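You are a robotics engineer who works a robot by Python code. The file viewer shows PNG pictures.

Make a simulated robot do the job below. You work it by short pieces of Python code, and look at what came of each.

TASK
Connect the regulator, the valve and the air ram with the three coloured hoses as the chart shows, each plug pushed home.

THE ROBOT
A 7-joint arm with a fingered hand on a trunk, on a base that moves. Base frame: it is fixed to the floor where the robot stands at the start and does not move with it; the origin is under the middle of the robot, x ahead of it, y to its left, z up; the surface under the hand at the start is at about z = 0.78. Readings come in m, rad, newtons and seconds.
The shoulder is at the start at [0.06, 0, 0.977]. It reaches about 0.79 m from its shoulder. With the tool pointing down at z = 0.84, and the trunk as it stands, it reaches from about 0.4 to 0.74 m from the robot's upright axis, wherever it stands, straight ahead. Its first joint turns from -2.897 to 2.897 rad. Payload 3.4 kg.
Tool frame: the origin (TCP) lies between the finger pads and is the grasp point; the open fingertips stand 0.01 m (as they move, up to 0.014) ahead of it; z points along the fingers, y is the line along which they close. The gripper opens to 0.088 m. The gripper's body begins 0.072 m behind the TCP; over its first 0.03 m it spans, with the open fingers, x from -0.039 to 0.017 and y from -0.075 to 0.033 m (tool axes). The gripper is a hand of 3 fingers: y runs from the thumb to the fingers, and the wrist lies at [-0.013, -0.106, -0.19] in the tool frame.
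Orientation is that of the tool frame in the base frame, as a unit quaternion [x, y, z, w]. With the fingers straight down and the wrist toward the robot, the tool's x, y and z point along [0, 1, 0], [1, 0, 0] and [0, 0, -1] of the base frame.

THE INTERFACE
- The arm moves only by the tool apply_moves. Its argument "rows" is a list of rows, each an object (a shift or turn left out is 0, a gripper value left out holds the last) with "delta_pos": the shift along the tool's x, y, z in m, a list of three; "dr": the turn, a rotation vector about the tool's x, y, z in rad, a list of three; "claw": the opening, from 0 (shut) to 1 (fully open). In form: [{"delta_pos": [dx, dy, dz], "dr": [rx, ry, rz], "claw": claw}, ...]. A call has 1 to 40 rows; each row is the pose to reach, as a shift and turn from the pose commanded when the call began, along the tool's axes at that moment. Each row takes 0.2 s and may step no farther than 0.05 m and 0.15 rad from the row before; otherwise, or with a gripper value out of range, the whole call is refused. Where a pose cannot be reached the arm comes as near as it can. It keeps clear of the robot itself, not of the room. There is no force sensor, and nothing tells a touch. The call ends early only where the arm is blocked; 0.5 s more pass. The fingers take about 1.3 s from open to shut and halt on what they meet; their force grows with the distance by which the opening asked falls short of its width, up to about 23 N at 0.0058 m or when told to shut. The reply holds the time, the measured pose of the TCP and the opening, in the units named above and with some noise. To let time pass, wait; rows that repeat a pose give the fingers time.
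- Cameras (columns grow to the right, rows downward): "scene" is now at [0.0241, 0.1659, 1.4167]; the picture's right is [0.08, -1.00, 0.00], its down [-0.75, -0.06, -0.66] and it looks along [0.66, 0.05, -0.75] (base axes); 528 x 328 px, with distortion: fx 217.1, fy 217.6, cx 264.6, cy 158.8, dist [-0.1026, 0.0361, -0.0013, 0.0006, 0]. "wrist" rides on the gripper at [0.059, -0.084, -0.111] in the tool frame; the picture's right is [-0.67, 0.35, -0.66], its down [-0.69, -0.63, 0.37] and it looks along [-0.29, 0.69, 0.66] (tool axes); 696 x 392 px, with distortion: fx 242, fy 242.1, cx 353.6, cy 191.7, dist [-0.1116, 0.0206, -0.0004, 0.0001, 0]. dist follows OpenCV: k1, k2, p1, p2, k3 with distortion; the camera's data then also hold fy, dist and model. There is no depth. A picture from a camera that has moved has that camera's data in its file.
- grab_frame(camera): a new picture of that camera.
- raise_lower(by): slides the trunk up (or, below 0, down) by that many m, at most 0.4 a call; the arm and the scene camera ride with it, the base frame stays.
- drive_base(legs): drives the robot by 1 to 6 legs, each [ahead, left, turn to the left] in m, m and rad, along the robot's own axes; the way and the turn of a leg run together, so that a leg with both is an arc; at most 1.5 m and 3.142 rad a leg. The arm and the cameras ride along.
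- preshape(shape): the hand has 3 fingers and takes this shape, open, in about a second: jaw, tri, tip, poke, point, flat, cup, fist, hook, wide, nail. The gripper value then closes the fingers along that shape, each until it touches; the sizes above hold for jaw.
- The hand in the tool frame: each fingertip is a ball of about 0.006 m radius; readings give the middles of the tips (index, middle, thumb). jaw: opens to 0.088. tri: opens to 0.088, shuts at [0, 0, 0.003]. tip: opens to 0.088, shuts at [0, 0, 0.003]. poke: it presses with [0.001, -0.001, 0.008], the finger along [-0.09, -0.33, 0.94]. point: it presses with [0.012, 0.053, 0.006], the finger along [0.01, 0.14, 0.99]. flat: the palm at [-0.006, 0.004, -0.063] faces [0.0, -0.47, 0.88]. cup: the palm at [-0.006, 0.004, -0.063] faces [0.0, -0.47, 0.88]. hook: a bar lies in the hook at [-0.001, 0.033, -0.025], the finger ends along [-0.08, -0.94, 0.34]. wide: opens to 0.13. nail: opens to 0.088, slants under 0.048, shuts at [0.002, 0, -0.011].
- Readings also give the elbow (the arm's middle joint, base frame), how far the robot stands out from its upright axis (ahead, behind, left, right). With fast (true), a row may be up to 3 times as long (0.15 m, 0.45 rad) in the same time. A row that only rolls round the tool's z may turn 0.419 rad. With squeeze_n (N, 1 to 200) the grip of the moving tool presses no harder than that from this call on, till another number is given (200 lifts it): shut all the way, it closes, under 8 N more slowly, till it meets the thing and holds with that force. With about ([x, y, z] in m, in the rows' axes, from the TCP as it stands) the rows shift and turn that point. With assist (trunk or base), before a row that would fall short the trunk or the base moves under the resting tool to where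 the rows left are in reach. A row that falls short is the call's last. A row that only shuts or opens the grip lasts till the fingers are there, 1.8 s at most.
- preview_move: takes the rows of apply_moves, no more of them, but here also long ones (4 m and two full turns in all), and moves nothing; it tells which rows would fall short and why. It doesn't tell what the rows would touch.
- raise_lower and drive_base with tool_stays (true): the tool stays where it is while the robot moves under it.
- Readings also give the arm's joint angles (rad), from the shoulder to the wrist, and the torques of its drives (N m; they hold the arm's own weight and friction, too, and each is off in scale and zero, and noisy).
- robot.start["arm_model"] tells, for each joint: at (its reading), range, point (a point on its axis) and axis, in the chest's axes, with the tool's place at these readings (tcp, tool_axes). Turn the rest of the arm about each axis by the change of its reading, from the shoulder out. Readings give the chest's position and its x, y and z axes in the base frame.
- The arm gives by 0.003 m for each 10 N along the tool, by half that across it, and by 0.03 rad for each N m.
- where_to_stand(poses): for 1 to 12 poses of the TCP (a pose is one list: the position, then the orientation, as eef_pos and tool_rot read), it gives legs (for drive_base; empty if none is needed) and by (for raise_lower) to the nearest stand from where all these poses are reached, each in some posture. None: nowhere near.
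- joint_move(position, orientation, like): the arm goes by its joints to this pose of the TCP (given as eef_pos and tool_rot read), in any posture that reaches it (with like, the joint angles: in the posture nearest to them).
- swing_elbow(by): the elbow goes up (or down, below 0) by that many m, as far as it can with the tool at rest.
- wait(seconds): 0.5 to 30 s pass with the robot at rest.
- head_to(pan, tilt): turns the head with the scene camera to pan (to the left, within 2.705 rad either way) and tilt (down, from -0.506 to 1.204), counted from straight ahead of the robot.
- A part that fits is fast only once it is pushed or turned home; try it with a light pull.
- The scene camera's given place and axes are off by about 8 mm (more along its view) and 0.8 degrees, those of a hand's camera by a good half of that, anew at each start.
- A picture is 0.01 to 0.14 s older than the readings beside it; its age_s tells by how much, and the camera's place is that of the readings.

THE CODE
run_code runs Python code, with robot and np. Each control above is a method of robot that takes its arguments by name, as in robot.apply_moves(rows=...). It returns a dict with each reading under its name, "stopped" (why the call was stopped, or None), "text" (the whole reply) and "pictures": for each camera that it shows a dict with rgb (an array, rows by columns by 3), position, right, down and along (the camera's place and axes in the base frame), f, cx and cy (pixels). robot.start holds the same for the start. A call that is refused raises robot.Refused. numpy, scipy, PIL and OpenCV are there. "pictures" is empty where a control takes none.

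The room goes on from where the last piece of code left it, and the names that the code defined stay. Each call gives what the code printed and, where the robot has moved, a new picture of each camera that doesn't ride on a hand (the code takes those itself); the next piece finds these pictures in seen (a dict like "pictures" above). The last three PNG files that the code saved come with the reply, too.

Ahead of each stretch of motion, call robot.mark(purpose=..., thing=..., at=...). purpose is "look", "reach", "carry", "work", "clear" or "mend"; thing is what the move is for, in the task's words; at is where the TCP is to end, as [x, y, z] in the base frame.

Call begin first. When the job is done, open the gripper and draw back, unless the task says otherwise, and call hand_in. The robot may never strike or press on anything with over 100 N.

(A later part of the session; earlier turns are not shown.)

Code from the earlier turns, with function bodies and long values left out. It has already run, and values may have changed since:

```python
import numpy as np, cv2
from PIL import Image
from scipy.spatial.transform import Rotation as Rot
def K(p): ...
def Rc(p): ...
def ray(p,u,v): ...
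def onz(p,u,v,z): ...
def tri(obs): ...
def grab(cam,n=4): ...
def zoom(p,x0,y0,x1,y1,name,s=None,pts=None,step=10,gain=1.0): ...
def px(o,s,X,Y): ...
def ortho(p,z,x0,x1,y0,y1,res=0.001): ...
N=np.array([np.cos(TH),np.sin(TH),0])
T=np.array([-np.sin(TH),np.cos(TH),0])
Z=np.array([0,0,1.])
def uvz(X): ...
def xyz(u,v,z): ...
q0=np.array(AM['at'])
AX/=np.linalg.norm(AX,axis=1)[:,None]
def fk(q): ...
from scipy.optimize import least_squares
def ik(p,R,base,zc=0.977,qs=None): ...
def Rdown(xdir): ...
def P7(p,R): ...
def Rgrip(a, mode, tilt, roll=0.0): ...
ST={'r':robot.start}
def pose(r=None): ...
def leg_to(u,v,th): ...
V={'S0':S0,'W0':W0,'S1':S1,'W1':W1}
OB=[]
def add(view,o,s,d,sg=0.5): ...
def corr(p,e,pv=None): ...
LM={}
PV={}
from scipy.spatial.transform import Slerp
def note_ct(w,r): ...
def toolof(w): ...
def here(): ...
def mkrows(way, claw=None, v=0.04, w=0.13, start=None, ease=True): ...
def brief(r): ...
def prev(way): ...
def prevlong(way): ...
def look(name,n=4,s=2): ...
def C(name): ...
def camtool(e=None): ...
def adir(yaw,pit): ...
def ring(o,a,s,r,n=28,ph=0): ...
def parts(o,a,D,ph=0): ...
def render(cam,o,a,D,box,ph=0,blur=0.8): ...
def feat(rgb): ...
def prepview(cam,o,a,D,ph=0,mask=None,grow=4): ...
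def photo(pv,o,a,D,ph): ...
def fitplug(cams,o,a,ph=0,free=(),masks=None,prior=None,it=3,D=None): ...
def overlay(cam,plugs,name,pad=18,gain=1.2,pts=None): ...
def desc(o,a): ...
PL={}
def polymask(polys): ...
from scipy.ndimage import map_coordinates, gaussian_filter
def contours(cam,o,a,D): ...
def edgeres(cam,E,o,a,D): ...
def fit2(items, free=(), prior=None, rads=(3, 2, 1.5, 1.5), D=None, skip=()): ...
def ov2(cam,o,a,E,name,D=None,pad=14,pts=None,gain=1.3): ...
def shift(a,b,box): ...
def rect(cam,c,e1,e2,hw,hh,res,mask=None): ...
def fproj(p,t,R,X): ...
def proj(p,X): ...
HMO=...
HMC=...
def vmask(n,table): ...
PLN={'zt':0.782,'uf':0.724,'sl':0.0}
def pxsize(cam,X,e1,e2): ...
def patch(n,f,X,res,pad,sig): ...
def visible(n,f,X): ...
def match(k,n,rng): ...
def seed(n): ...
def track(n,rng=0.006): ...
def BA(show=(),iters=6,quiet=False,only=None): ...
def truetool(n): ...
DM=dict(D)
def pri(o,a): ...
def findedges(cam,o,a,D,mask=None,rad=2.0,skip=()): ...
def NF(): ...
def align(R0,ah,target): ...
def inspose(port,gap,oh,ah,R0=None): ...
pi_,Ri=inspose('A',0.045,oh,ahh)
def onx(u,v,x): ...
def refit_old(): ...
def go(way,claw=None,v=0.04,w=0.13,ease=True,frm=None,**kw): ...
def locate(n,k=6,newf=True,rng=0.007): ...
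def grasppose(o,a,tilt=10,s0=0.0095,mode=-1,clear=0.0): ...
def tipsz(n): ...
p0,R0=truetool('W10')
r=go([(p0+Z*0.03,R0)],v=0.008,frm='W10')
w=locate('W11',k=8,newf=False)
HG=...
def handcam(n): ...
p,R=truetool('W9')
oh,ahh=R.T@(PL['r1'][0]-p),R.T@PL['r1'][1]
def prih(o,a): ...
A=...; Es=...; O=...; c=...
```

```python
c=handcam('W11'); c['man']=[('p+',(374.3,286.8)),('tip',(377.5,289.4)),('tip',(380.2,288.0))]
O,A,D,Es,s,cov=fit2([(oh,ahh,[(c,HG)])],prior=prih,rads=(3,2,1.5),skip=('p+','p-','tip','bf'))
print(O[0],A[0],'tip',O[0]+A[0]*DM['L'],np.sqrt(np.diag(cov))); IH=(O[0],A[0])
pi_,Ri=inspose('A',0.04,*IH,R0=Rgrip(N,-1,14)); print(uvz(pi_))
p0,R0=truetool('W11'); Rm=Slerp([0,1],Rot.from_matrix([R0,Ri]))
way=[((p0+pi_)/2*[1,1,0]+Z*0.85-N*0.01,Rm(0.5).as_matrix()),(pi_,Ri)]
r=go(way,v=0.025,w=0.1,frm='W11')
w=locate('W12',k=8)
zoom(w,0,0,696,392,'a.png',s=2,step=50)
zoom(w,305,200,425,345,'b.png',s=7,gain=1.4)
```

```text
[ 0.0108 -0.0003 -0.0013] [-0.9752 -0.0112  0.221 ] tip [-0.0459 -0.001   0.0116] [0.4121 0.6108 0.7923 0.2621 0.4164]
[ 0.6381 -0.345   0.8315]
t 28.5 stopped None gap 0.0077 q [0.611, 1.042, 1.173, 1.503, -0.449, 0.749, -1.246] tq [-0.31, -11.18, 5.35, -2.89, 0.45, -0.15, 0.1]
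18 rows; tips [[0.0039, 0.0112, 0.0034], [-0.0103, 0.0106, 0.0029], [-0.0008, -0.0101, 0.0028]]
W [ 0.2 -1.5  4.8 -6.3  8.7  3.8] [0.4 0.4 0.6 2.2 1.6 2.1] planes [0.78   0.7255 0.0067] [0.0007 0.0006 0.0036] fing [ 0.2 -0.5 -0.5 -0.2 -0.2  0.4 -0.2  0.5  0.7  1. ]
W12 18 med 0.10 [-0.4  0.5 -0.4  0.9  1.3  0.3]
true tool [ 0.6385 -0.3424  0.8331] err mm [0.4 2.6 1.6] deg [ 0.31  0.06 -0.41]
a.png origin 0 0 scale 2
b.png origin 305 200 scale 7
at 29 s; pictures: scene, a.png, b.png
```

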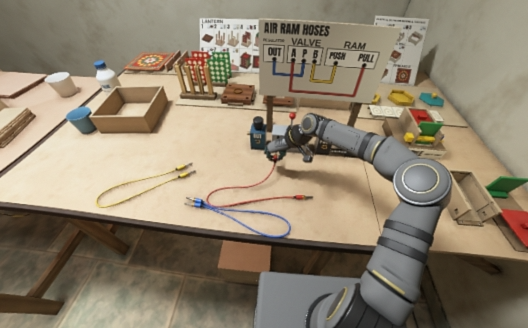

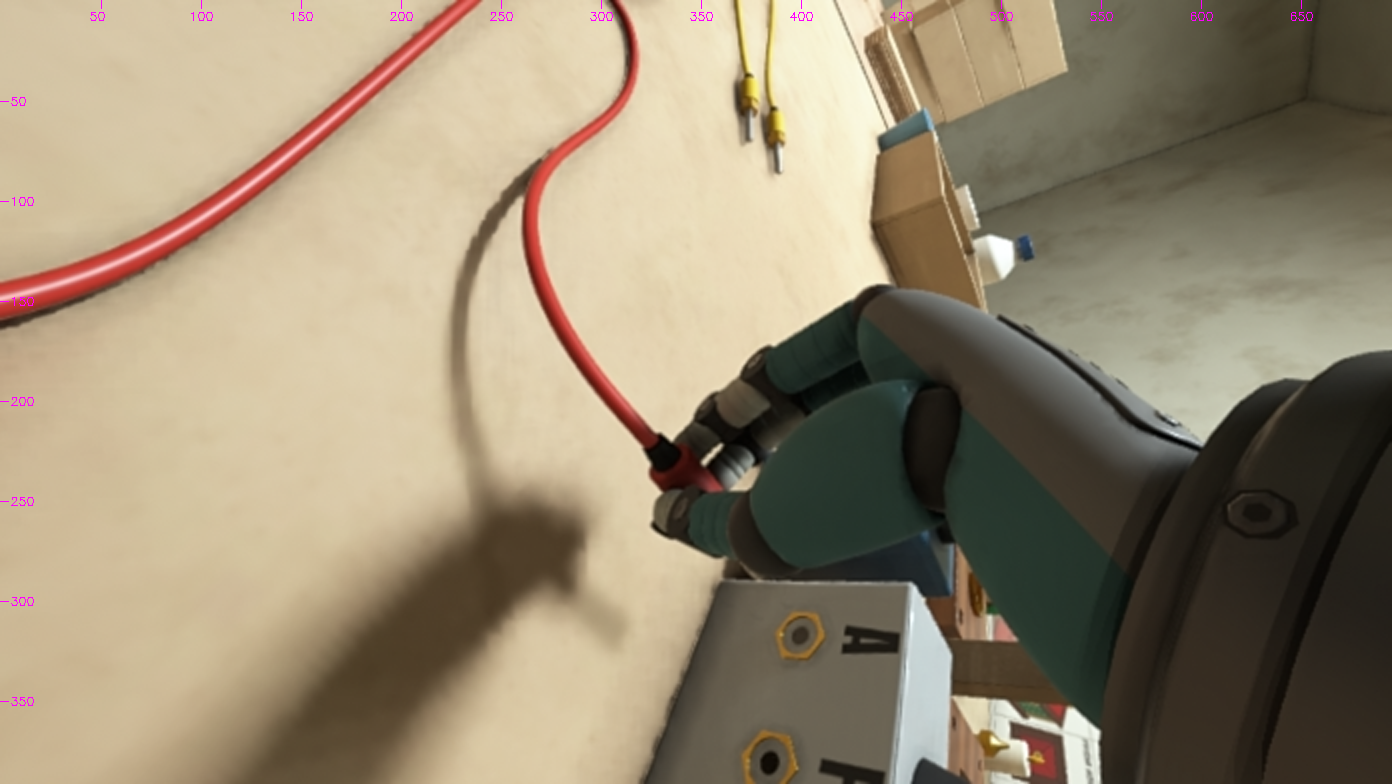

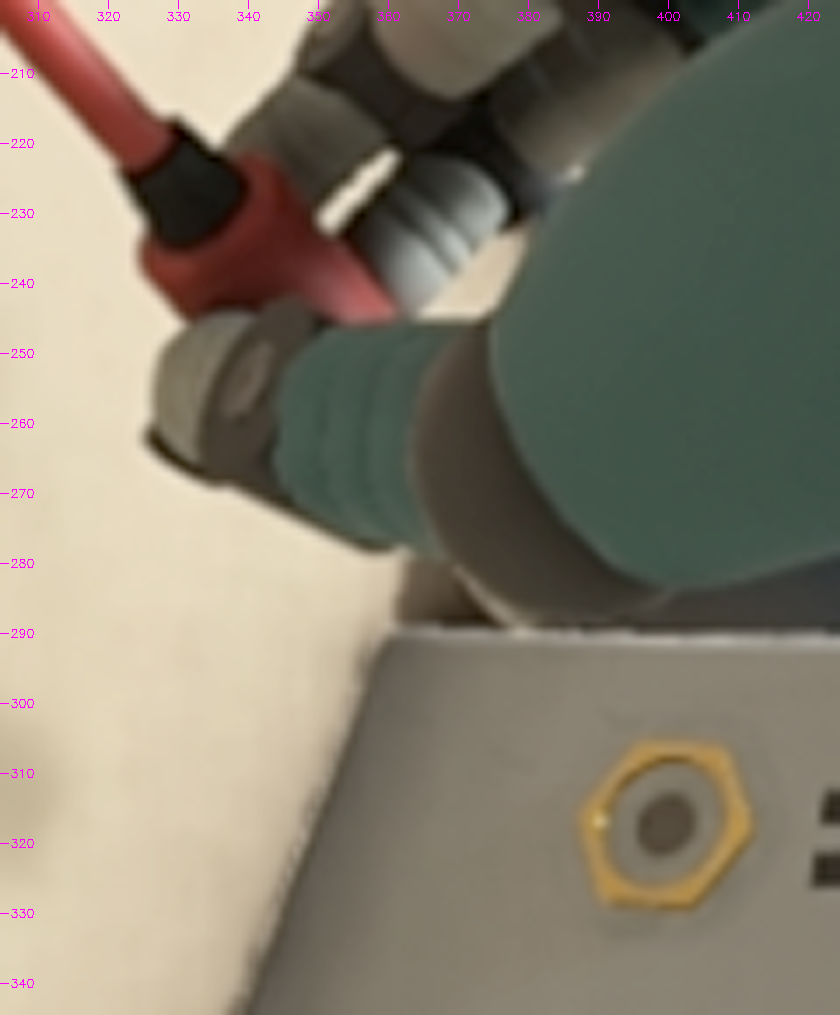

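```python
def portobs(n,k,show=None):
    cam=C(n); res=0.0002; im,m=rect(cam,LM[k],-T,-Z,0.014,0.014,res,vmask(n,False))
    if m[30:-30,30:-30].mean()<1: return None
    yy,xx=np.mgrid[:im.shape[0],:im.shape[1]]; c=np.array([(im.shape[1]-1)/2,(im.shape[0]-1)/2]); g=im.mean(-1)
    # centre of point symmetry of the inner disc and its collar
    def cost(c):
        rr,tt=np.meshgrid(np.arange(0.001,0.0062,0.0003)/res,np.linspace(0,2*np.pi,40,endpoint=False))
        p=map_coordinates(g,[c[1]+rr*np.sin(tt),c[0]+rr*np.cos(tt)],order=1); return (p-p.mean(0)).ravel()
    best=min([least_squares(cost,c+d,diff_step=1e-3) for d in([0,0],[4,0],[-4,0],[0,4],[0,-4])],key=lambda s:s.cost).x
    off=(best-c)*res; uv=proj(cam,LM[k]-T*off[0]-Z*off[1]); print(n,k,'offset right/down mm',(off*1000).round(2))
    OB[:]=[o for o in OB if not(o[0]==n and o[1]==k)]; OB.append((n,k,*uv,0.15)); return im
ims=[portobs(n,k) for n,k in(('W12','A'),('W12','P'),('W7','A'),('W2','B'),('W2','PUSH'),('W3','PUSH'),('W5','PUSH'),('W8','PUSH'))]
Image.fromarray(np.clip(np.hstack([i for i in ims if i is not None])*1.4,0,255).astype(np.uint8)).save('c.png')
BA(show=['A','P'],only=['W12'])
zoom(w,362,272,392,297,'b.png',s=30,step=5,gain=1.4)
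c=handcam('W12')
O,A,D,Es,s,cov=fit2([(*IH,[(c,HG)])],prior=prih,rads=(2,1.5),skip=('p+','p-','tip','bf'))
print(O[0],A[0],'tip',O[0]+A[0]*DM['L'],np.sqrt(np.diag(cov))); ov2(c,O[0],A[0],Es[0][0],'a.png',gain=1.6)
```

```text
W7 A offset right/down mm [ 0.4  -0.04]
W2 B offset right/down mm [0.26 0.01]
W2 PUSH offset right/down mm [0.02 0.03]
W3 PUSH offset right/down mm [ 0.08 -0.15]
W5 PUSH offset right/down mm [0.06 0.13]
W8 PUSH offset right/down mm [-0.01 -0.09]
W [ 0.2 -1.5  4.8 -6.4  8.7  3.8] [0.4 0.4 0.6 2.2 1.5 2. ] planes [0.7799 0.7257 0.0068] [0.0007 0.0006 0.0035] fing [ 0.2 -0.5 -0.5 -0.2 -0.2  0.4 -0.2  0.5  0.7  1. ]
W12 18 med 0.10 [-0.4  0.5 -0.4  0.9  1.3  0.3]
A [ 0.7261 -0.3466  0.8301]
P [ 0.7256 -0.3914  0.8301]
b.png origin 362 272 scale 30
[ 0.011  -0.0011 -0.0012] [-0.9686  0.0668  0.2394] tip [-0.0454  0.0028  0.0128] [0.5101 0.6779 0.9135 0.9626 1.5091]
a.png origin 308 204 scale 9
at 29 s; pictures: c.png, b.png, a.png
```

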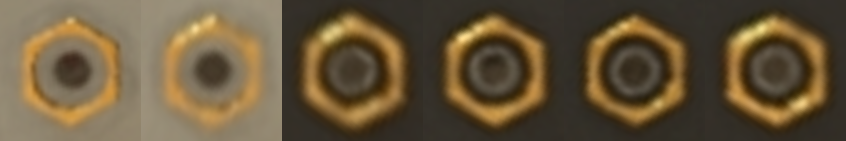

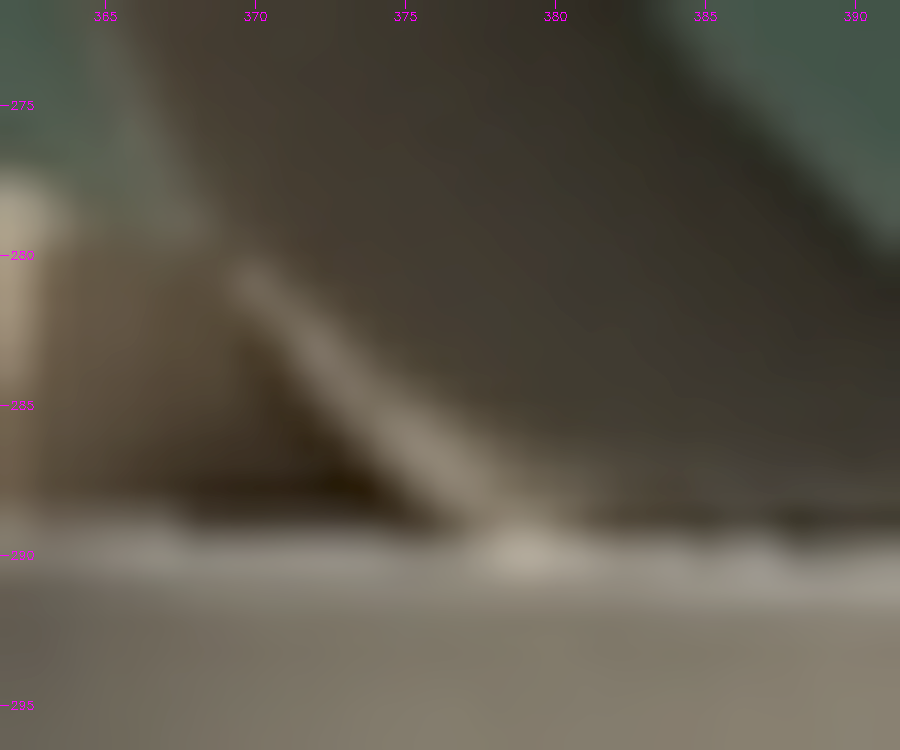

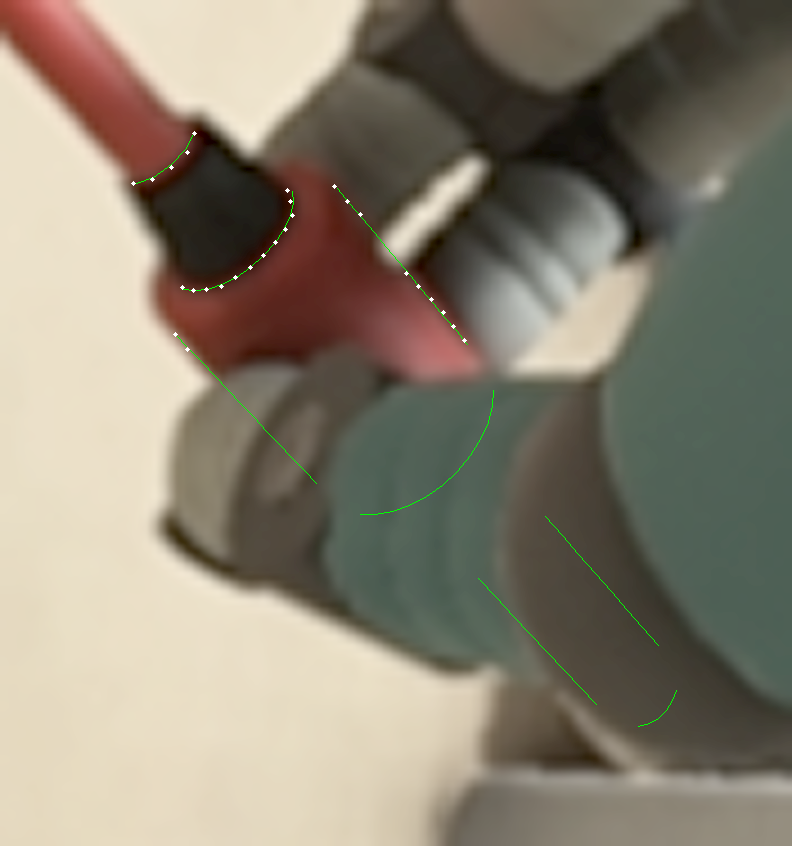

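```python
HGF=polymask([[(321,250),(318,215),(335,208),(348,196),(380,168),(435,138),(480,145),(600,205),(696,165),(696,392),(545,392),(470,272),(400,293),(376,294),(345,275),(321,266)]])
def setmask(n,m):
    V[n]['hm']=m; V[n].pop('_mt',None); V[n].pop('_mh',None)
def vmask(n,table):
    w=V[n]; key='_mt' if table else '_mh'
    if key not in w:
        m=w['hm'].copy() if 'hm' in w else (HMO if n in('W0','W1') else (HGF if w['r']['finger_gap']<0.016 else HMC)).copy()
        f=cv2.GaussianBlur(w['rgb'].astype(np.float32),(0,0),0.8); s=f.sum(-1)+1; rg=(f[...,0]-f[...,1])/s; gb=(f[...,1]-f[...,2])/s
        if table:
            g=f.mean(-1); hp=g-cv2.GaussianBlur(g,(0,0),4)
            bad=(rg>0.11)|(rg<0.0)|(gb>0.14)|(gb<0.01)|(g<90)|(np.abs(hp)>14)
            m&=~(cv2.dilate(bad.astype(np.uint8),np.ones((9,9),np.uint8))>0)
        w[key]=m
    return w[key]
setmask('W12',HGF); setmask('W7',HGF)
portobs('W12','A'); portobs('W12','P'); portobs('W7','P'); seed('W12')
for m in ('W12','W7','W1','W0'): track(m,0.003)
BA(show=['A','P'],only=['W12'])
c=handcam('W12'); c['man']=[('p+',(369.2,281.3)),('p+',(373.5,286.3)),('p+',(376,288.7)),('tip',(378.5,290.6)),('tip',(381,289.3))]
IH0=IH
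def prih2(o,a): return np.array([((o+a*0.0105)[2]-(IH0[0]+IH0[1]*0.0105)[2])/0.0007,((o+a*0.0105)[1]-(IH0[0]+IH0[1]*0.0105)[1])/0.0007,(a[2]-IH0[1][2])/0.015,(a[1]-IH0[1][1])/0.015])
O,A,D,Es,s,cov=fit2([(*IH,[(c,HG)])],prior=prih2,rads=(2,1.5),skip=('p+','p-','tip','bf'))
print(O[0],A[0],'tip',O[0]+A[0]*DM['L'],np.sqrt(np.diag(cov))); IH=(O[0],A[0]); ov2(c,O[0],A[0],Es[0][0],'a.png',gain=1.6)
def tiprel(n,port,ih=None):
    o,a=ih or IH; p,R=truetool(n); tip=p+R@(o+a*DM['L']); nf=NF(); tf=np.cross(Z,nf); d=tip-LM[port]; b=R@a
    print('tip - port (in,left,up) mm',(np.array([d@nf,d@tf,d[2]])*1000).round(1),'axis yaw,pitch deg',np.degrees([b@tf,b[2]]).round(1)); return tip
tip=tiprel('W12','A')
# shadow of the pin
im,_=rect(C('W12'),xyz(0.665,-0.36,PLN['zt']),-T,-N,0.04,0.05,0.0002); Image.fromarray(np.clip((im-60)*1.6,0,255).astype(np.uint8)).save('b.png')
```

```text
W12 A offset right/down mm [-0.05  0.25]
W [ 0.2 -1.5  4.8 -6.4  8.6  3.6] [0.4 0.4 0.6 2.2 1.5 2. ] planes [0.7799 0.7257 0.0065] [0.0006 0.0006 0.0035] fing [ 0.2 -0.5 -0.5 -0.2 -0.2  0.4 -0.2  0.5  0.7  1. ]
W12 19 med 0.10 [-0.4  0.5 -0.3  0.8  1.   0.6]
A [ 0.726  -0.3466  0.8301]
P [ 0.7256 -0.3914  0.83  ]
[ 0.0106 -0.001  -0.0011] [-0.9783 -0.0081  0.2068] tip [-0.0463 -0.0015  0.0109] [0.3179 0.4561 0.6216 0.2127 0.3654]
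a.png origin 308 203 scale 8
tip - port (in,left,up) mm [-39.9   2.3   2.6] axis yaw,pitch deg [-0.2  0.8]
at 29 s; pictures: a.png, b.png
```

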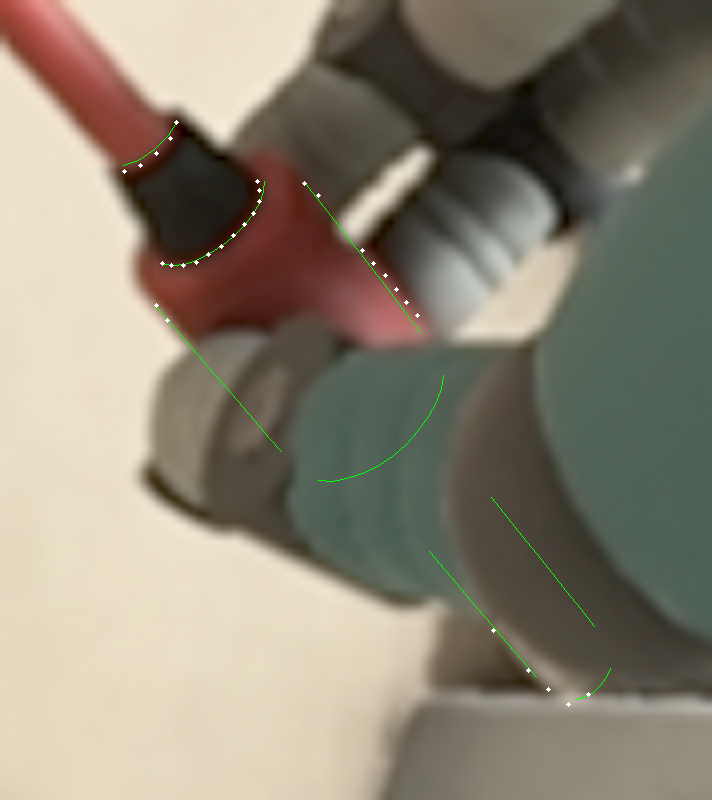

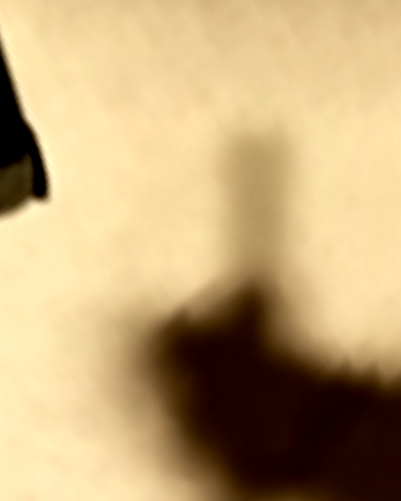

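```python
p0,R0=truetool('W12'); pi_,Ri=inspose('A',0.005,*IH,R0=R0)
robot.mark(purpose='work',thing='red hose plug into valve port A',at=list(map(float,pi_+NF()*0.033)))
r=go([(pi_,Ri)],v=0.009,frm='W12')
w=locate('W13',k=8,newf=False); tiprel('W13','A')
zoom(w,305,200,445,375,'a.png',s=6,gain=1.4,pts=proj(C('W13'),[LM['A'],LM['P']]))
zoom(w,362,270,402,305,'b.png',s=24,step=5,gain=1.4,pts=proj(C('W13'),[LM['A']]))
```

```text
t 29.9 stopped None gap 0.0077 q [0.503, 1.127, 1.138, 1.279, -0.452, 0.855, -1.295] tq [-0.1, -12.01, 4.95, -2.9, 0.39, -0.18, 0.07]
5 rows; tips [[0.0039, 0.0112, 0.0034], [-0.0103, 0.0106, 0.0029], [-0.0008, -0.0101, 0.0028]]
W [ 0.1 -1.9  4.9 -8.3  9.2  5. ] [0.4 0.4 0.5 2.  1.4 1.9] planes [0.7797 0.7262 0.0085] [0.0006 0.0005 0.0034] fing [ 0.3 -0.3 -0.4 -0.1 -0.2  0.5 -0.2  0.6  0.8  1.3]
W13 28 med 0.13 [-1.4 -0.2 -0.4  0.2  2.4  0.1]
true tool [ 0.6722 -0.3447  0.83  ] err mm [-1.2  0.4 -1.1] deg [-0.09 -0.08 -0.13]
tip - port (in,left,up) mm [-6.9  0.6 -1. ] axis yaw,pitch deg [-0.   0.1]
a.png origin 305 200 scale 6
b.png origin 362 270 scale 24
at 30 s; pictures: scene, a.png, b.png
```

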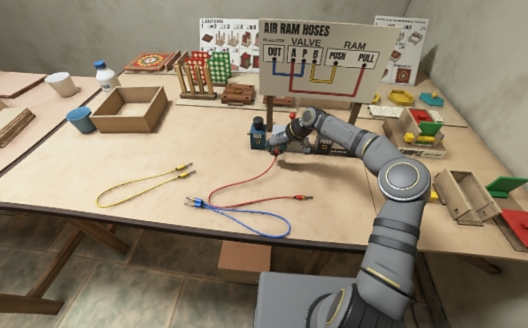

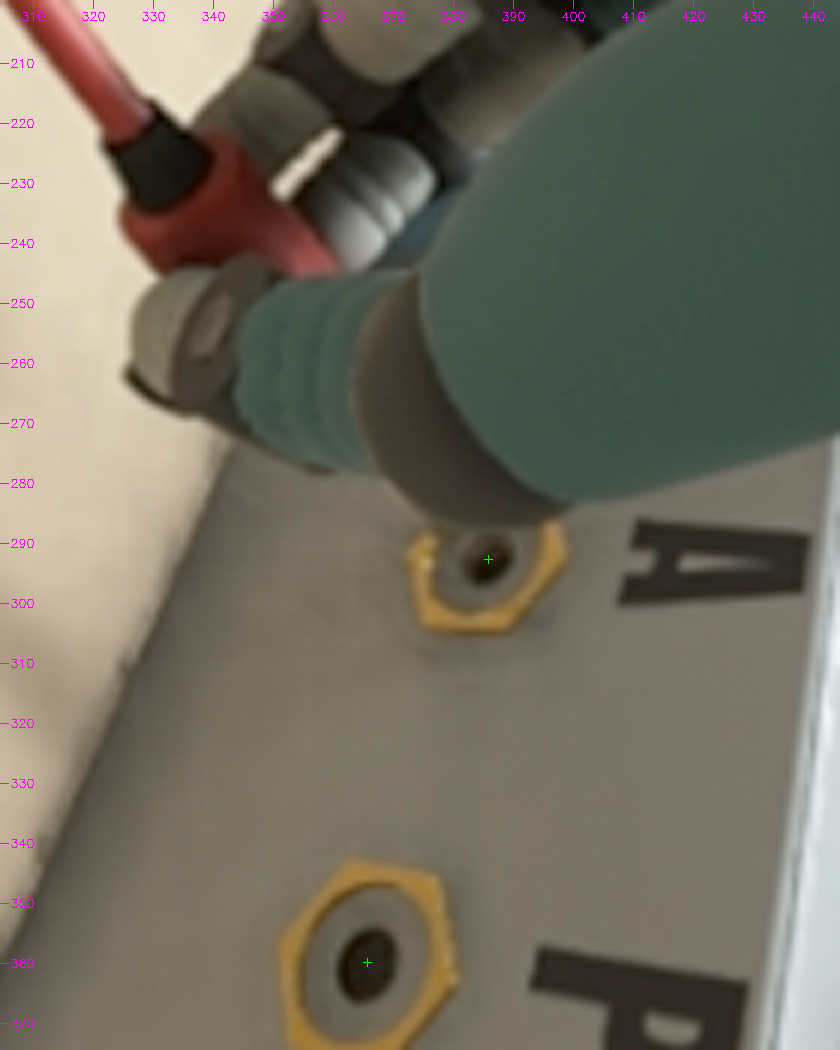

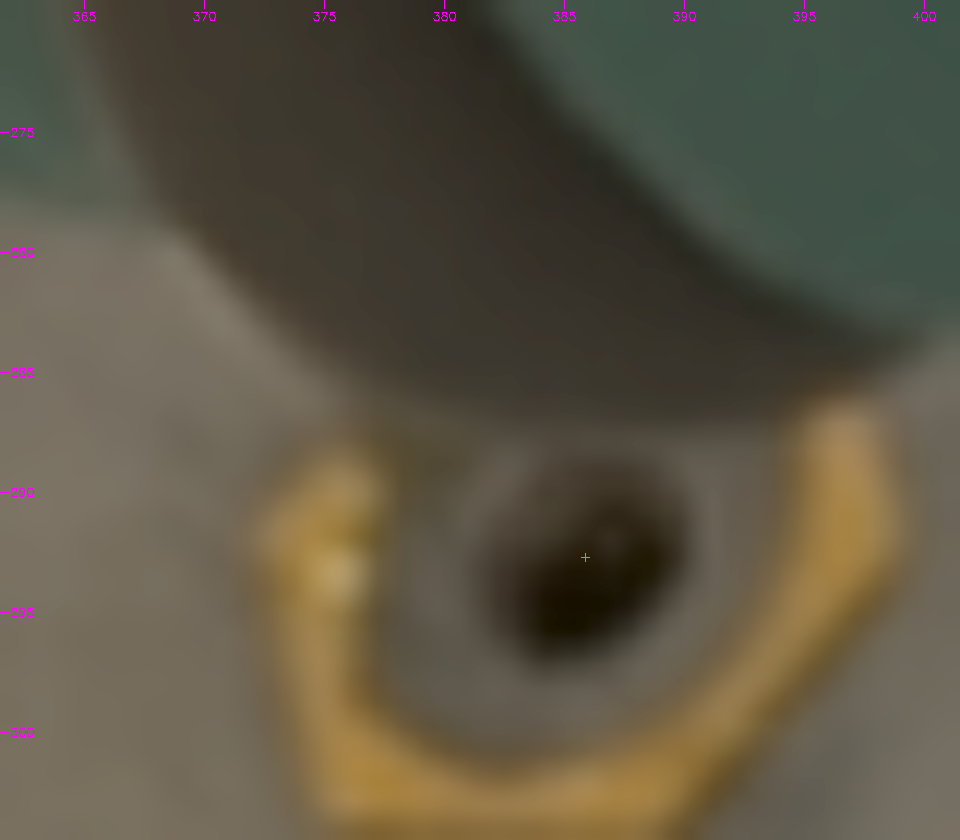

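```python
def tocam(ih,e=None):
    c=camtool(e); R=Rc(c); return R.T@(ih[0]-c['position']),R.T@ih[1]
def fromcam(ic):
    c=camtool(); R=Rc(c); return c['position']+R@ic[0],R@ic[1]
IC=tocam(IH,np.array([0.2,-1.5,4.8,-6.4,8.6,3.6])*1e-3); IH=fromcam(IC); tiprel('W13','A')
def force(r,r0):
    q=np.array(r['joint angles']); p,R,pts=fk(q); Rr=np.eye(3); J=[]
    for i in range(7):
        J.append(np.cross(Rr@AX[i],p-pts[i])); Rr=Rr@Rot.from_rotvec(AX[i]*(q[i]-q0[i])).as_matrix()
    J=np.array(J); dt=np.array(r['joint torques'])-np.array(r0['joint torques']); sg=np.array([.4,.9,.4,.4,.08,.08,.05])
    F=np.linalg.lstsq(J/sg[:,None],dt/sg,rcond=None)[0]; F=uvz(np.array(r['chest axes']).T@F); print('force by the tool (in,left,up) N',F.round(1),'dtq',dt.round(2)); return F
rb=ST['r']
p0,R0=truetool('W13'); pi_,Ri=inspose('A',-0.008,*IH,R0=R0); pm,_=inspose('A',0.003,*IH,R0=R0)
r=go([(pm,Ri),(pi_,Ri)],v=0.004,frm='W13',ease=False); force(r,rb)
w=locate('W14',k=6,newf=False); IH=fromcam(IC); tiprel('W14','A')
zoom(w,305,200,445,375,'a.png',s=6,gain=1.4,pts=proj(C('W14'),[LM['A'],LM['P']]))
print(shift(V['W13']['rgb'],w['rgb'],(320,214,342,238)))
```

```text
tip - port (in,left,up) mm [-7.   0.6 -1.1] axis yaw,pitch deg [-0.2  0.1]
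t 31.0 stopped None gap 0.0078 q [0.456, 1.166, 1.131, 1.169, -0.452, 0.911, -1.326] tq [0.38, -13.51, 4.97, -3.6, 0.27, -0.68, 0.0]
4 rows; tips [[0.0039, 0.0112, 0.0034], [-0.0103, 0.0106, 0.0029], [-0.0007, -0.0108, 0.0029]]
force by the tool (in,left,up) N [ 2.2 -0.1  0.7] dtq [ 0.48 -1.5   0.02 -0.7  -0.12 -0.5  -0.07]
W [ 0.1 -2.   5.1 -8.7  9.1  5.5] [0.4 0.3 0.5 2.  1.4 1.9] planes [0.7797 0.7263 0.0091] [0.0006 0.0005 0.0033] fing [ 0.3 -0.3 -0.4 -0.  -0.2  0.5 -0.2  0.6  0.8  1.4]
W14 28 med 0.11 [-0.9  0.2  0.2 -1.6  1.5 -0.5]
true tool [ 0.6863 -0.3462  0.8316] err mm [-0.9 -0.6  0.5] deg [-0.09 -0.1   0.37]
tip - port (in,left,up) mm [ 6.9 -0.1  0.5] axis yaw,pitch deg [0.4 0.1]
a.png origin 305 200 scale 6
[-0.2189  0.0094]
at 32 s; pictures: scene, a.png
```

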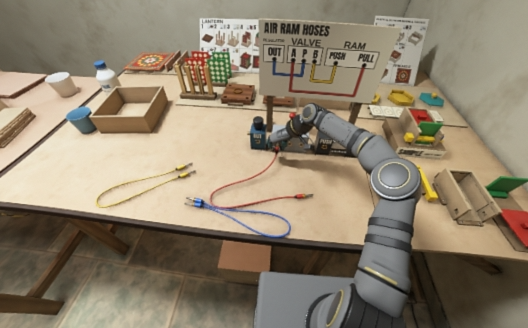

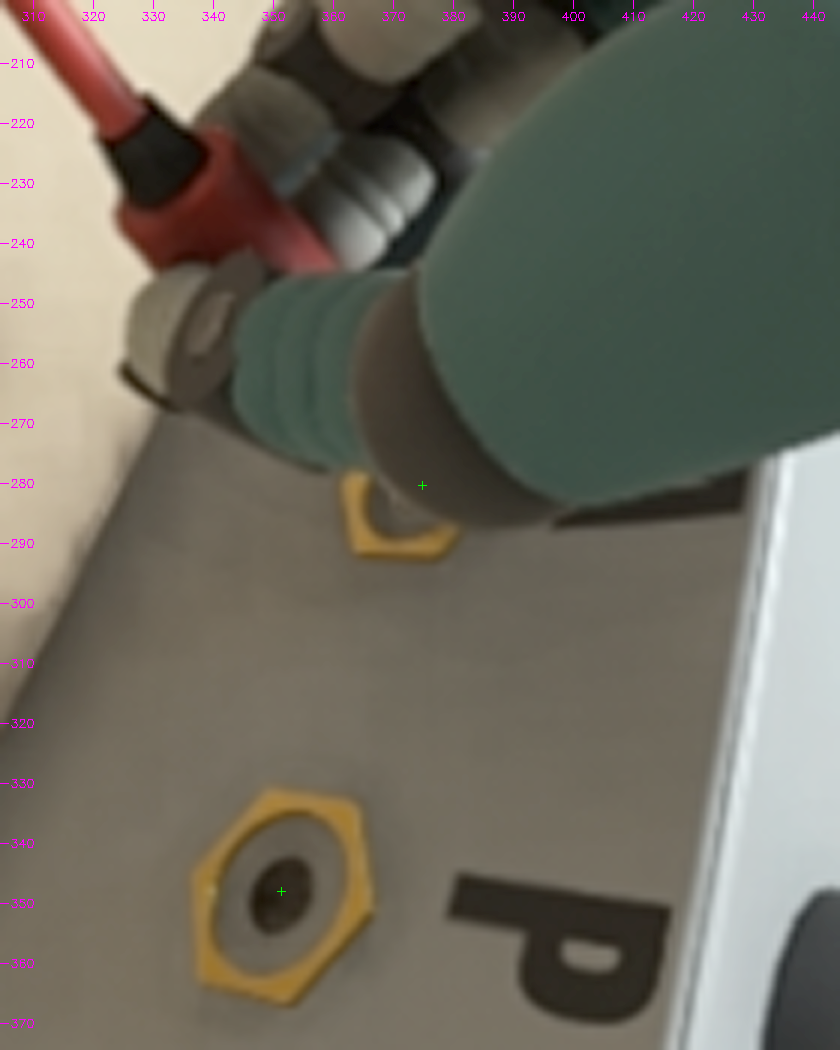

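```python
def inhand(n,ic,sg=0.003):
    ih=fromcam(ic); c=handcam(n)
    def pr(o,a): return np.r_[(a-ih[1])/0.01,(o-ih[0])/sg,((o-ih[0])@np.array([0.19,0.66,0.72]))/0.0005]
    O,A,D,Es,s,cov=fit2([(*ih,[(c,HG)])],prior=pr,rads=(5,3,1.5),skip=('p+','p-','tip','bf'))
    print('slip along / across mm',round(float((O[0]-ih[0])@ih[1]*1000),1),((O[0]-ih[0])*1000).round(1)); return O[0],A[0]
p0,R0=truetool('W14')
r=go([(p0+NF()*0.019,R0)],v=0.004,frm='W14',ease=False,squeeze_n=18); force(r,rb)
w=locate('W15',k=6,newf=False); ih=inhand('W15',IC); tiprel('W15','A',ih)
zoom(w,300,195,430,350,'a.png',s=6,gain=1.4,pts=proj(C('W15'),[LM['A'],LM['P']]))
```

```text
t 34.6 stopped None gap 0.0074 q [0.382, 1.213, 1.119, 1.014, -0.45, 0.99, -1.36] tq [1.63, -14.73, 4.33, -7.14, -0.58, -3.6, -0.43]
5 rows; tips [[0.0057, 0.0115, 0.0035], [-0.0092, 0.0101, 0.0033], [0.0043, -0.0113, 0.0032]]
force by the tool (in,left,up) N [16.7  2.1 -1.5] dtq [ 1.73 -2.72 -0.62 -4.24 -0.97 -3.42 -0.5 ]
W [ 0.1 -2.1  5.2 -9.1  9.4  5.9] [0.4 0.3 0.5 1.9 1.3 1.8] planes [0.7797 0.7265 0.0096] [0.0006 0.0005 0.0033] fing [ 0.3 -0.3 -0.4  0.  -0.2  0.5 -0.2  0.6  0.8  1.4]
W15 26 med 0.11 [-0.8  0.3 -0.9 -0.3  0.1  0.1]
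true tool [ 0.7011 -0.3466  0.8336] err mm [-4.2 -0.2  2. ] deg [-0.08  0.38  0.3 ]
slip along / across mm 0.0 [ 0.  -0.2  0.2]
tip - port (in,left,up) mm [21.6 -0.1  2. ] axis yaw,pitch deg [ 0.8 -0.2]
a.png origin 300 195 scale 6
at 35 s; pictures: scene, a.png
```

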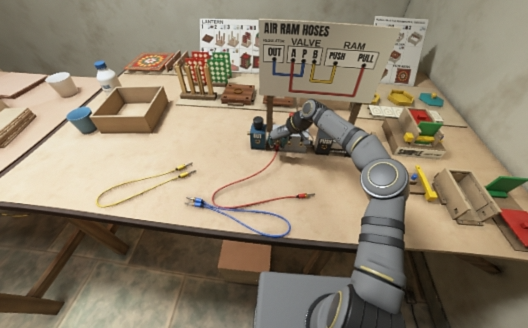

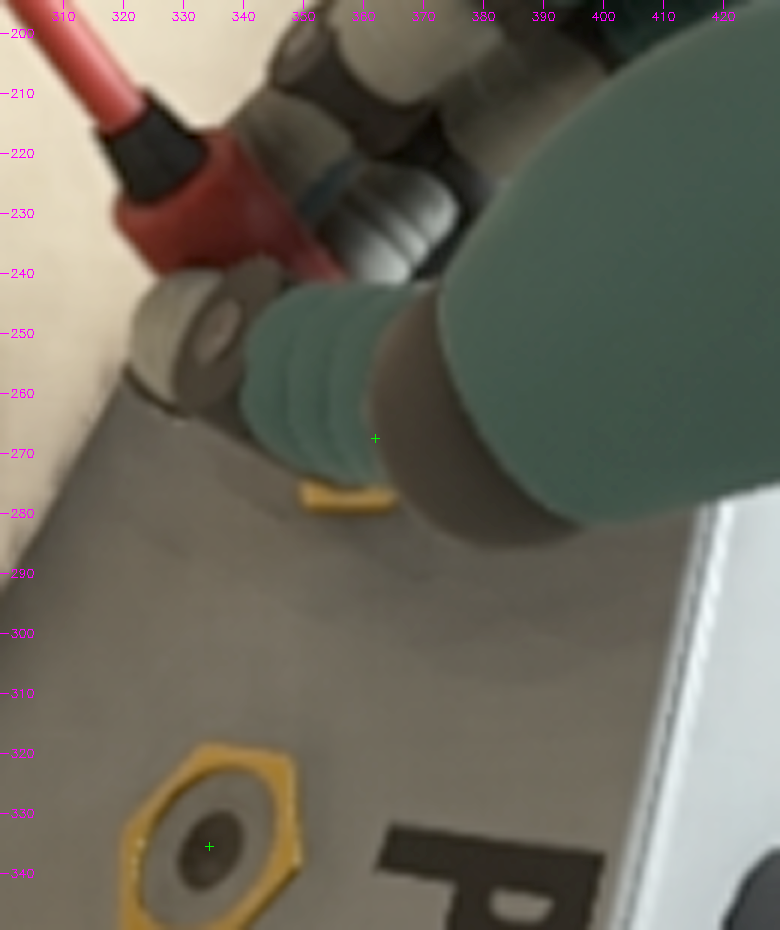

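```python
def inhand(n,ic,guess=None):
    ih=fromcam(ic); c=handcam(n); best=None
    for d in (np.arange(-0.012,0.0061,0.002) if guess is None else [guess]):
        E=findedges(c,ih[0]+ih[1]*d,ih[1],DM,None,2.0,('p+','p-','tip','bf','s+','s-'))
        if best is None or len(E)>best[0]: best=(len(E),d)
    def pr(o,a): return np.r_[(a-ih[1])/0.01,(o-ih[0])/0.01,((o-ih[0])@np.array([0.19,0.66,0.72]))/0.0003]
    O,A,D,Es,s,cov=fit2([(ih[0]+ih[1]*best[1],ih[1],[(c,None)])],prior=pr,rads=(3,2,1.5),skip=('p+','p-','tip','bf','s+','s-'))
    print('edges',len(Es[0][0]),'slip along mm',round(float((O[0]-ih[0])@ih[1]*1000),1),((O[0]-ih[0])*1000).round(1)); ST['E']=Es[0][0]; return O[0],A[0]
for n in('W13','W14','W15'):
    ih=inhand(n,IC); tiprel(n,'A',ih)
ov2(handcam('W15'),*ih,ST['E'],'a.png',gain=1.6)
S3=grab('scene',8); zoom(S3,255,120,305,170,'b.png',s=18,gain=1.3)
```

```text
edges 17 slip along mm -0.1 [ 0.1 -0.   0.1]
tip - port (in,left,up) mm [-7.1  0.7 -1.3] axis yaw,pitch deg [-0.  -0.1]
edges 17 slip along mm -0.9 [ 1.  -0.1 -0. ]
tip - port (in,left,up) mm [ 6.  -0.1  0.2] axis yaw,pitch deg [ 0.5 -0.1]
edges 17 slip along mm -5.9 [ 5.8 -0.3 -1.1]
tip - port (in,left,up) mm [15.7 -0.3  1.9] axis yaw,pitch deg [ 0.8 -0.4]
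a.png origin 302 196 scale 8
b.png origin 255 120 scale 18
at 35 s; pictures: a.png, b.png
```

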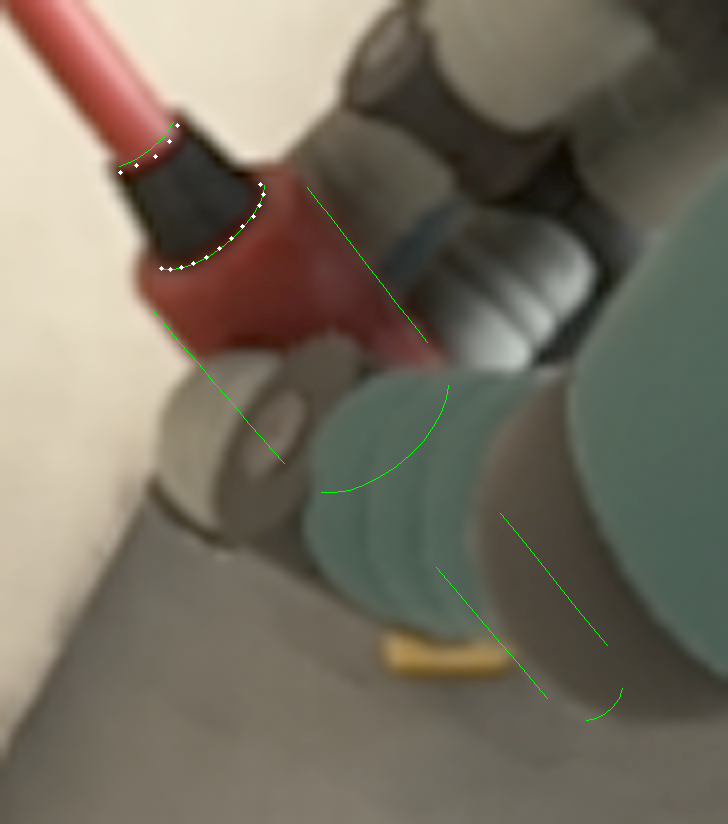

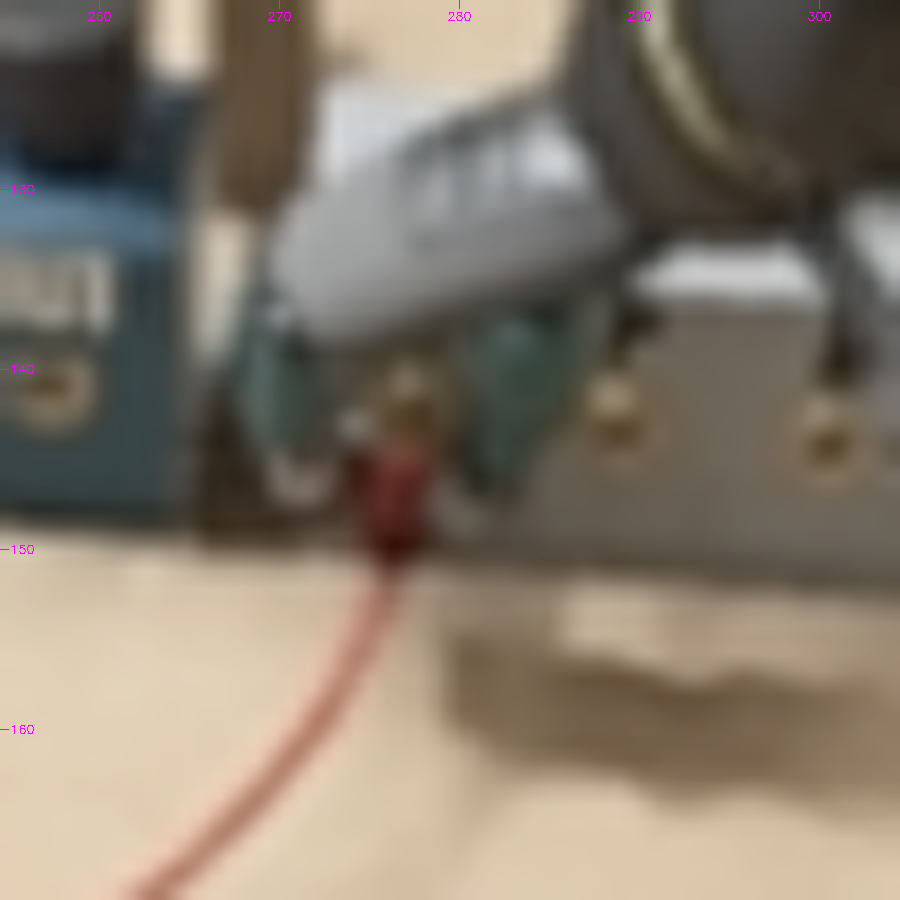

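```python
p0,R0=truetool('W15')
r=go([(p0+NF()*0.004-Z*0.0008,R0)],v=0.002,frm='W15',ease=False,squeeze_n=200); force(r,rb)
w=locate('W16',k=6,newf=False); ih=inhand('W16',IC); tiprel('W16','A',ih)
zoom(w,300,195,430,350,'a.png',s=6,gain=1.4,pts=proj(C('W16'),[LM['A'],LM['P']]))
```

```text
t 35.5 stopped None gap 0.0071 q [0.361, 1.227, 1.117, 0.97, -0.45, 1.011, -1.37] tq [2.1, -14.44, 3.91, -7.38, -0.69, -3.96, -0.43]
3 rows; tips [[0.0071, 0.0114, 0.0041], [-0.0074, 0.0105, 0.0029], [0.0068, -0.0094, 0.0027]]
force by the tool (in,left,up) N [18.4  2.2 -2.1] dtq [ 2.2  -2.43 -1.04 -4.48 -1.08 -3.78 -0.5 ]
W [ 0.1 -2.1  5.2 -9.3  9.5  5.8] [0.4 0.3 0.5 1.9 1.3 1.8] planes [0.7798 0.7265 0.0097] [0.0006 0.0005 0.0033] fing [ 0.3 -0.3 -0.4 -0.  -0.2  0.5 -0.2  0.6  0.8  1.4]
W16 27 med 0.07 [-0.1  0.3 -0.9 -1.2 -1.5 -0.5]
true tool [ 0.7052 -0.3465  0.834 ] err mm [0.1 0.2 1.2] deg [-0.04  0.01  0.14]
edges 17 slip along mm -9.6 [ 9.4 -0.5 -1.9]
tip - port (in,left,up) mm [16.1 -0.2  2.3] axis yaw,pitch deg [ 0.9 -0.4]
a.png origin 300 195 scale 6
at 36 s; pictures: scene, a.png
```

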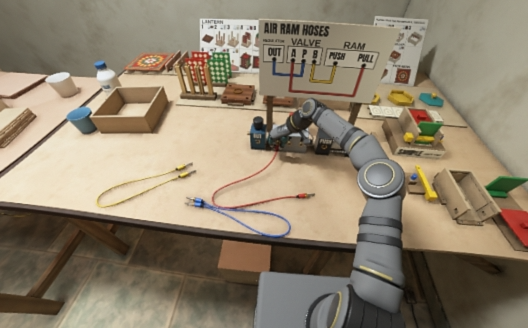

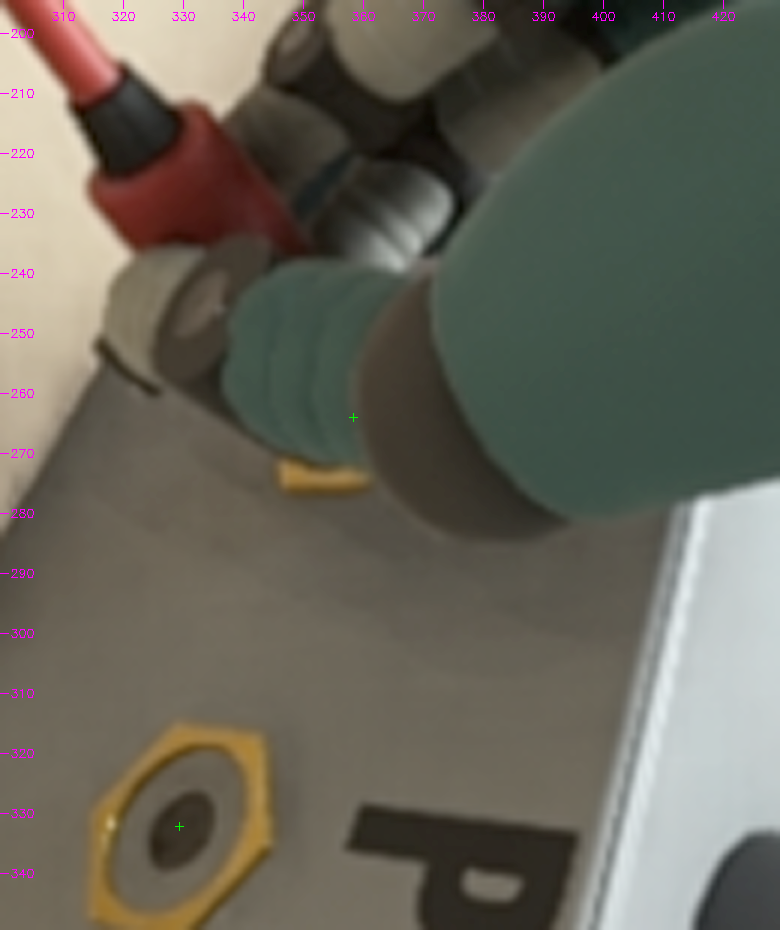

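```python
p0,R0=truetool('W16')
r=go([(p0-NF()*0.013-Z*0.002,R0)],v=0.003,frm='W16',ease=False,squeeze_n=15); force(r,rb)
w=locate('W17',k=6,newf=False); ih=inhand('W17',IC); tiprel('W17','A',ih)
zoom(w,300,195,430,350,'a.png',s=6,gain=1.4,pts=proj(C('W17'),[LM['A'],LM['P']]))
```

```text
t 37.0 stopped None gap 0.008 q [0.41, 1.194, 1.121, 1.072, -0.449, 0.951, -1.353] tq [-0.01, -10.41, 2.8, -0.21, 0.33, 1.05, 0.25]
5 rows; tips [[0.0025, 0.0118, 0.0028], [-0.0086, 0.0109, 0.0027], [0.0034, -0.0111, 0.0023]]
force by the tool (in,left,up) N [-4.9 -0.9 -4.3] dtq [ 0.09  1.6  -2.15  2.69 -0.06  1.23  0.18]
W [ 0.1 -2.1  5.2 -9.4  9.4  5.8] [0.3 0.3 0.5 1.9 1.2 1.7] planes [0.7797 0.7265 0.0097] [0.0006 0.0005 0.0032] fing [ 0.3 -0.3 -0.4 -0.  -0.2  0.5 -0.2  0.5  0.8  1.4]
W17 26 med 0.07 [-0.1  0.2  0.4 -0.6 -0.4 -0.5]
true tool [ 0.7005 -0.3474  0.8326] err mm [ 8.3 -1.1  0.6] deg [ 0.2  -0.65 -0.53]
edges 17 slip along mm -4.8 [ 4.7 -0.3 -0.9]
tip - port (in,left,up) mm [16.2 -1.2  1.3] axis yaw,pitch deg [0.4 0.2]
a.png origin 300 195 scale 6
at 37 s; pictures: scene, a.png
```

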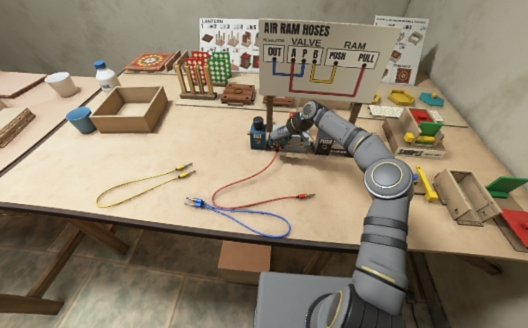

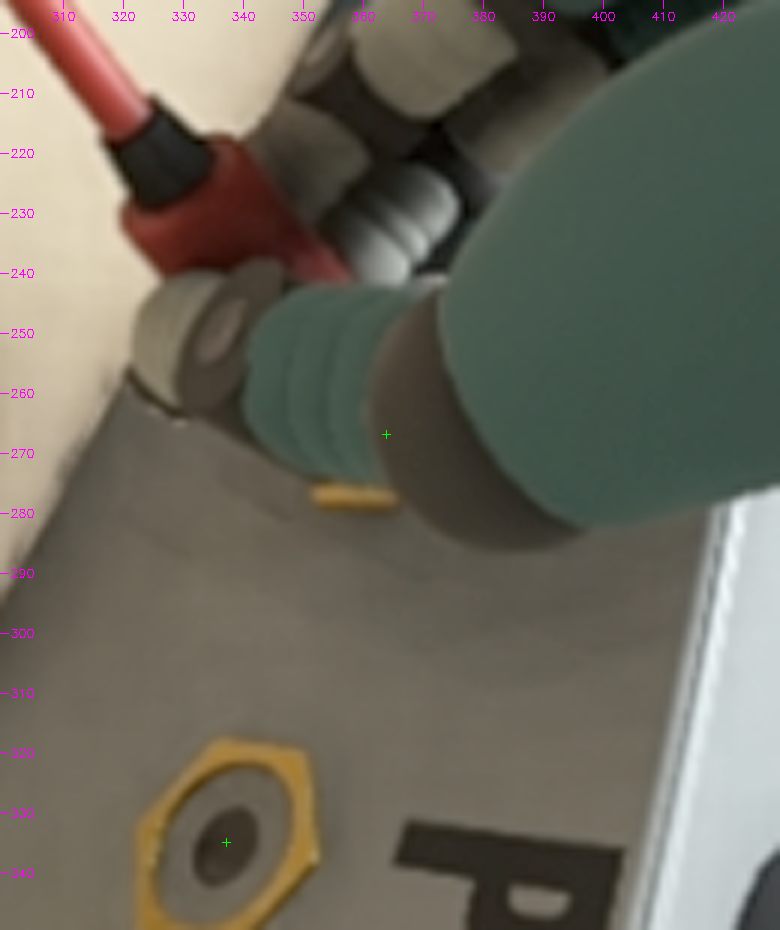

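```python
r17=ST['r']
r=robot.apply_moves(rows=[{'claw':0.27}]); ST['r']=r; brief(r); print(r['fingertips']); print('load before release:'); force(r17,r)
ST['tgt']=truetool('W17')
w=locate('W18',k=8,newf=False); ih=inhand('W18',IC); tiprel('W18','A',ih)
def seated(port,depth): return LM[port]+NF()*(depth-DM['L']),NF()
ov2(C('W18'),*seated('A',0.016),[],'a.png',gain=1.6,pad=25)
S4=grab('scene',8); V['S4']=S4; PV['S4']=PV['S1'].copy(); o_,a_=seated('A',0.016)
zoom(S4,260,130,305,165,'b.png',s=22,gain=1.3,pts=proj(C('S4'),[o_,o_+a_*0.022,LM['A'],LM['OUT'],LM['P']]))
```

```text
t 38.3 stopped None gap 0.0219 q [0.412, 1.196, 1.119, 1.079, -0.449, 0.948, -1.351] tq [0.24, -13.57, 4.75, -2.59, 0.45, -0.21, 0.07]
[[0.0034, 0.0178, 0.0032], [-0.0093, 0.0181, 0.0026], [0.001, -0.0192, 0.0034]]
load before release:
force by the tool (in,left,up) N [-4.7 -0.7 -5. ] dtq [-0.25  3.16 -1.95  2.38 -0.12  1.26  0.18]
W [ 0.1 -2.1  5.2 -9.4  9.5  5.8] [0.3 0.3 0.5 1.9 1.2 1.7] planes [0.7797 0.7265 0.0096] [0.0006 0.0005 0.0032] fing [ 0.3 -0.3 -0.4 -0.  -0.2  0.5 -0.2  0.6  0.8  1.4]
W18 26 med 0.07 [-0.1 -0.3 -0.3  0.4 -0.3 -0.3]
true tool [ 0.6983 -0.3471  0.8301] err mm [-2.2  0.4 -2.5] deg [-0.1   0.25  0.06]
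edges 17 slip along mm -1.4 [ 1.1  0.9 -1.1]
tip - port (in,left,up) mm [17.4  0.3 -0.3] axis yaw,pitch deg [0.4 0. ]
a.png origin 297 187 scale 6
b.png origin 260 130 scale 22
at 38 s; pictures: scene, a.png, b.png
```

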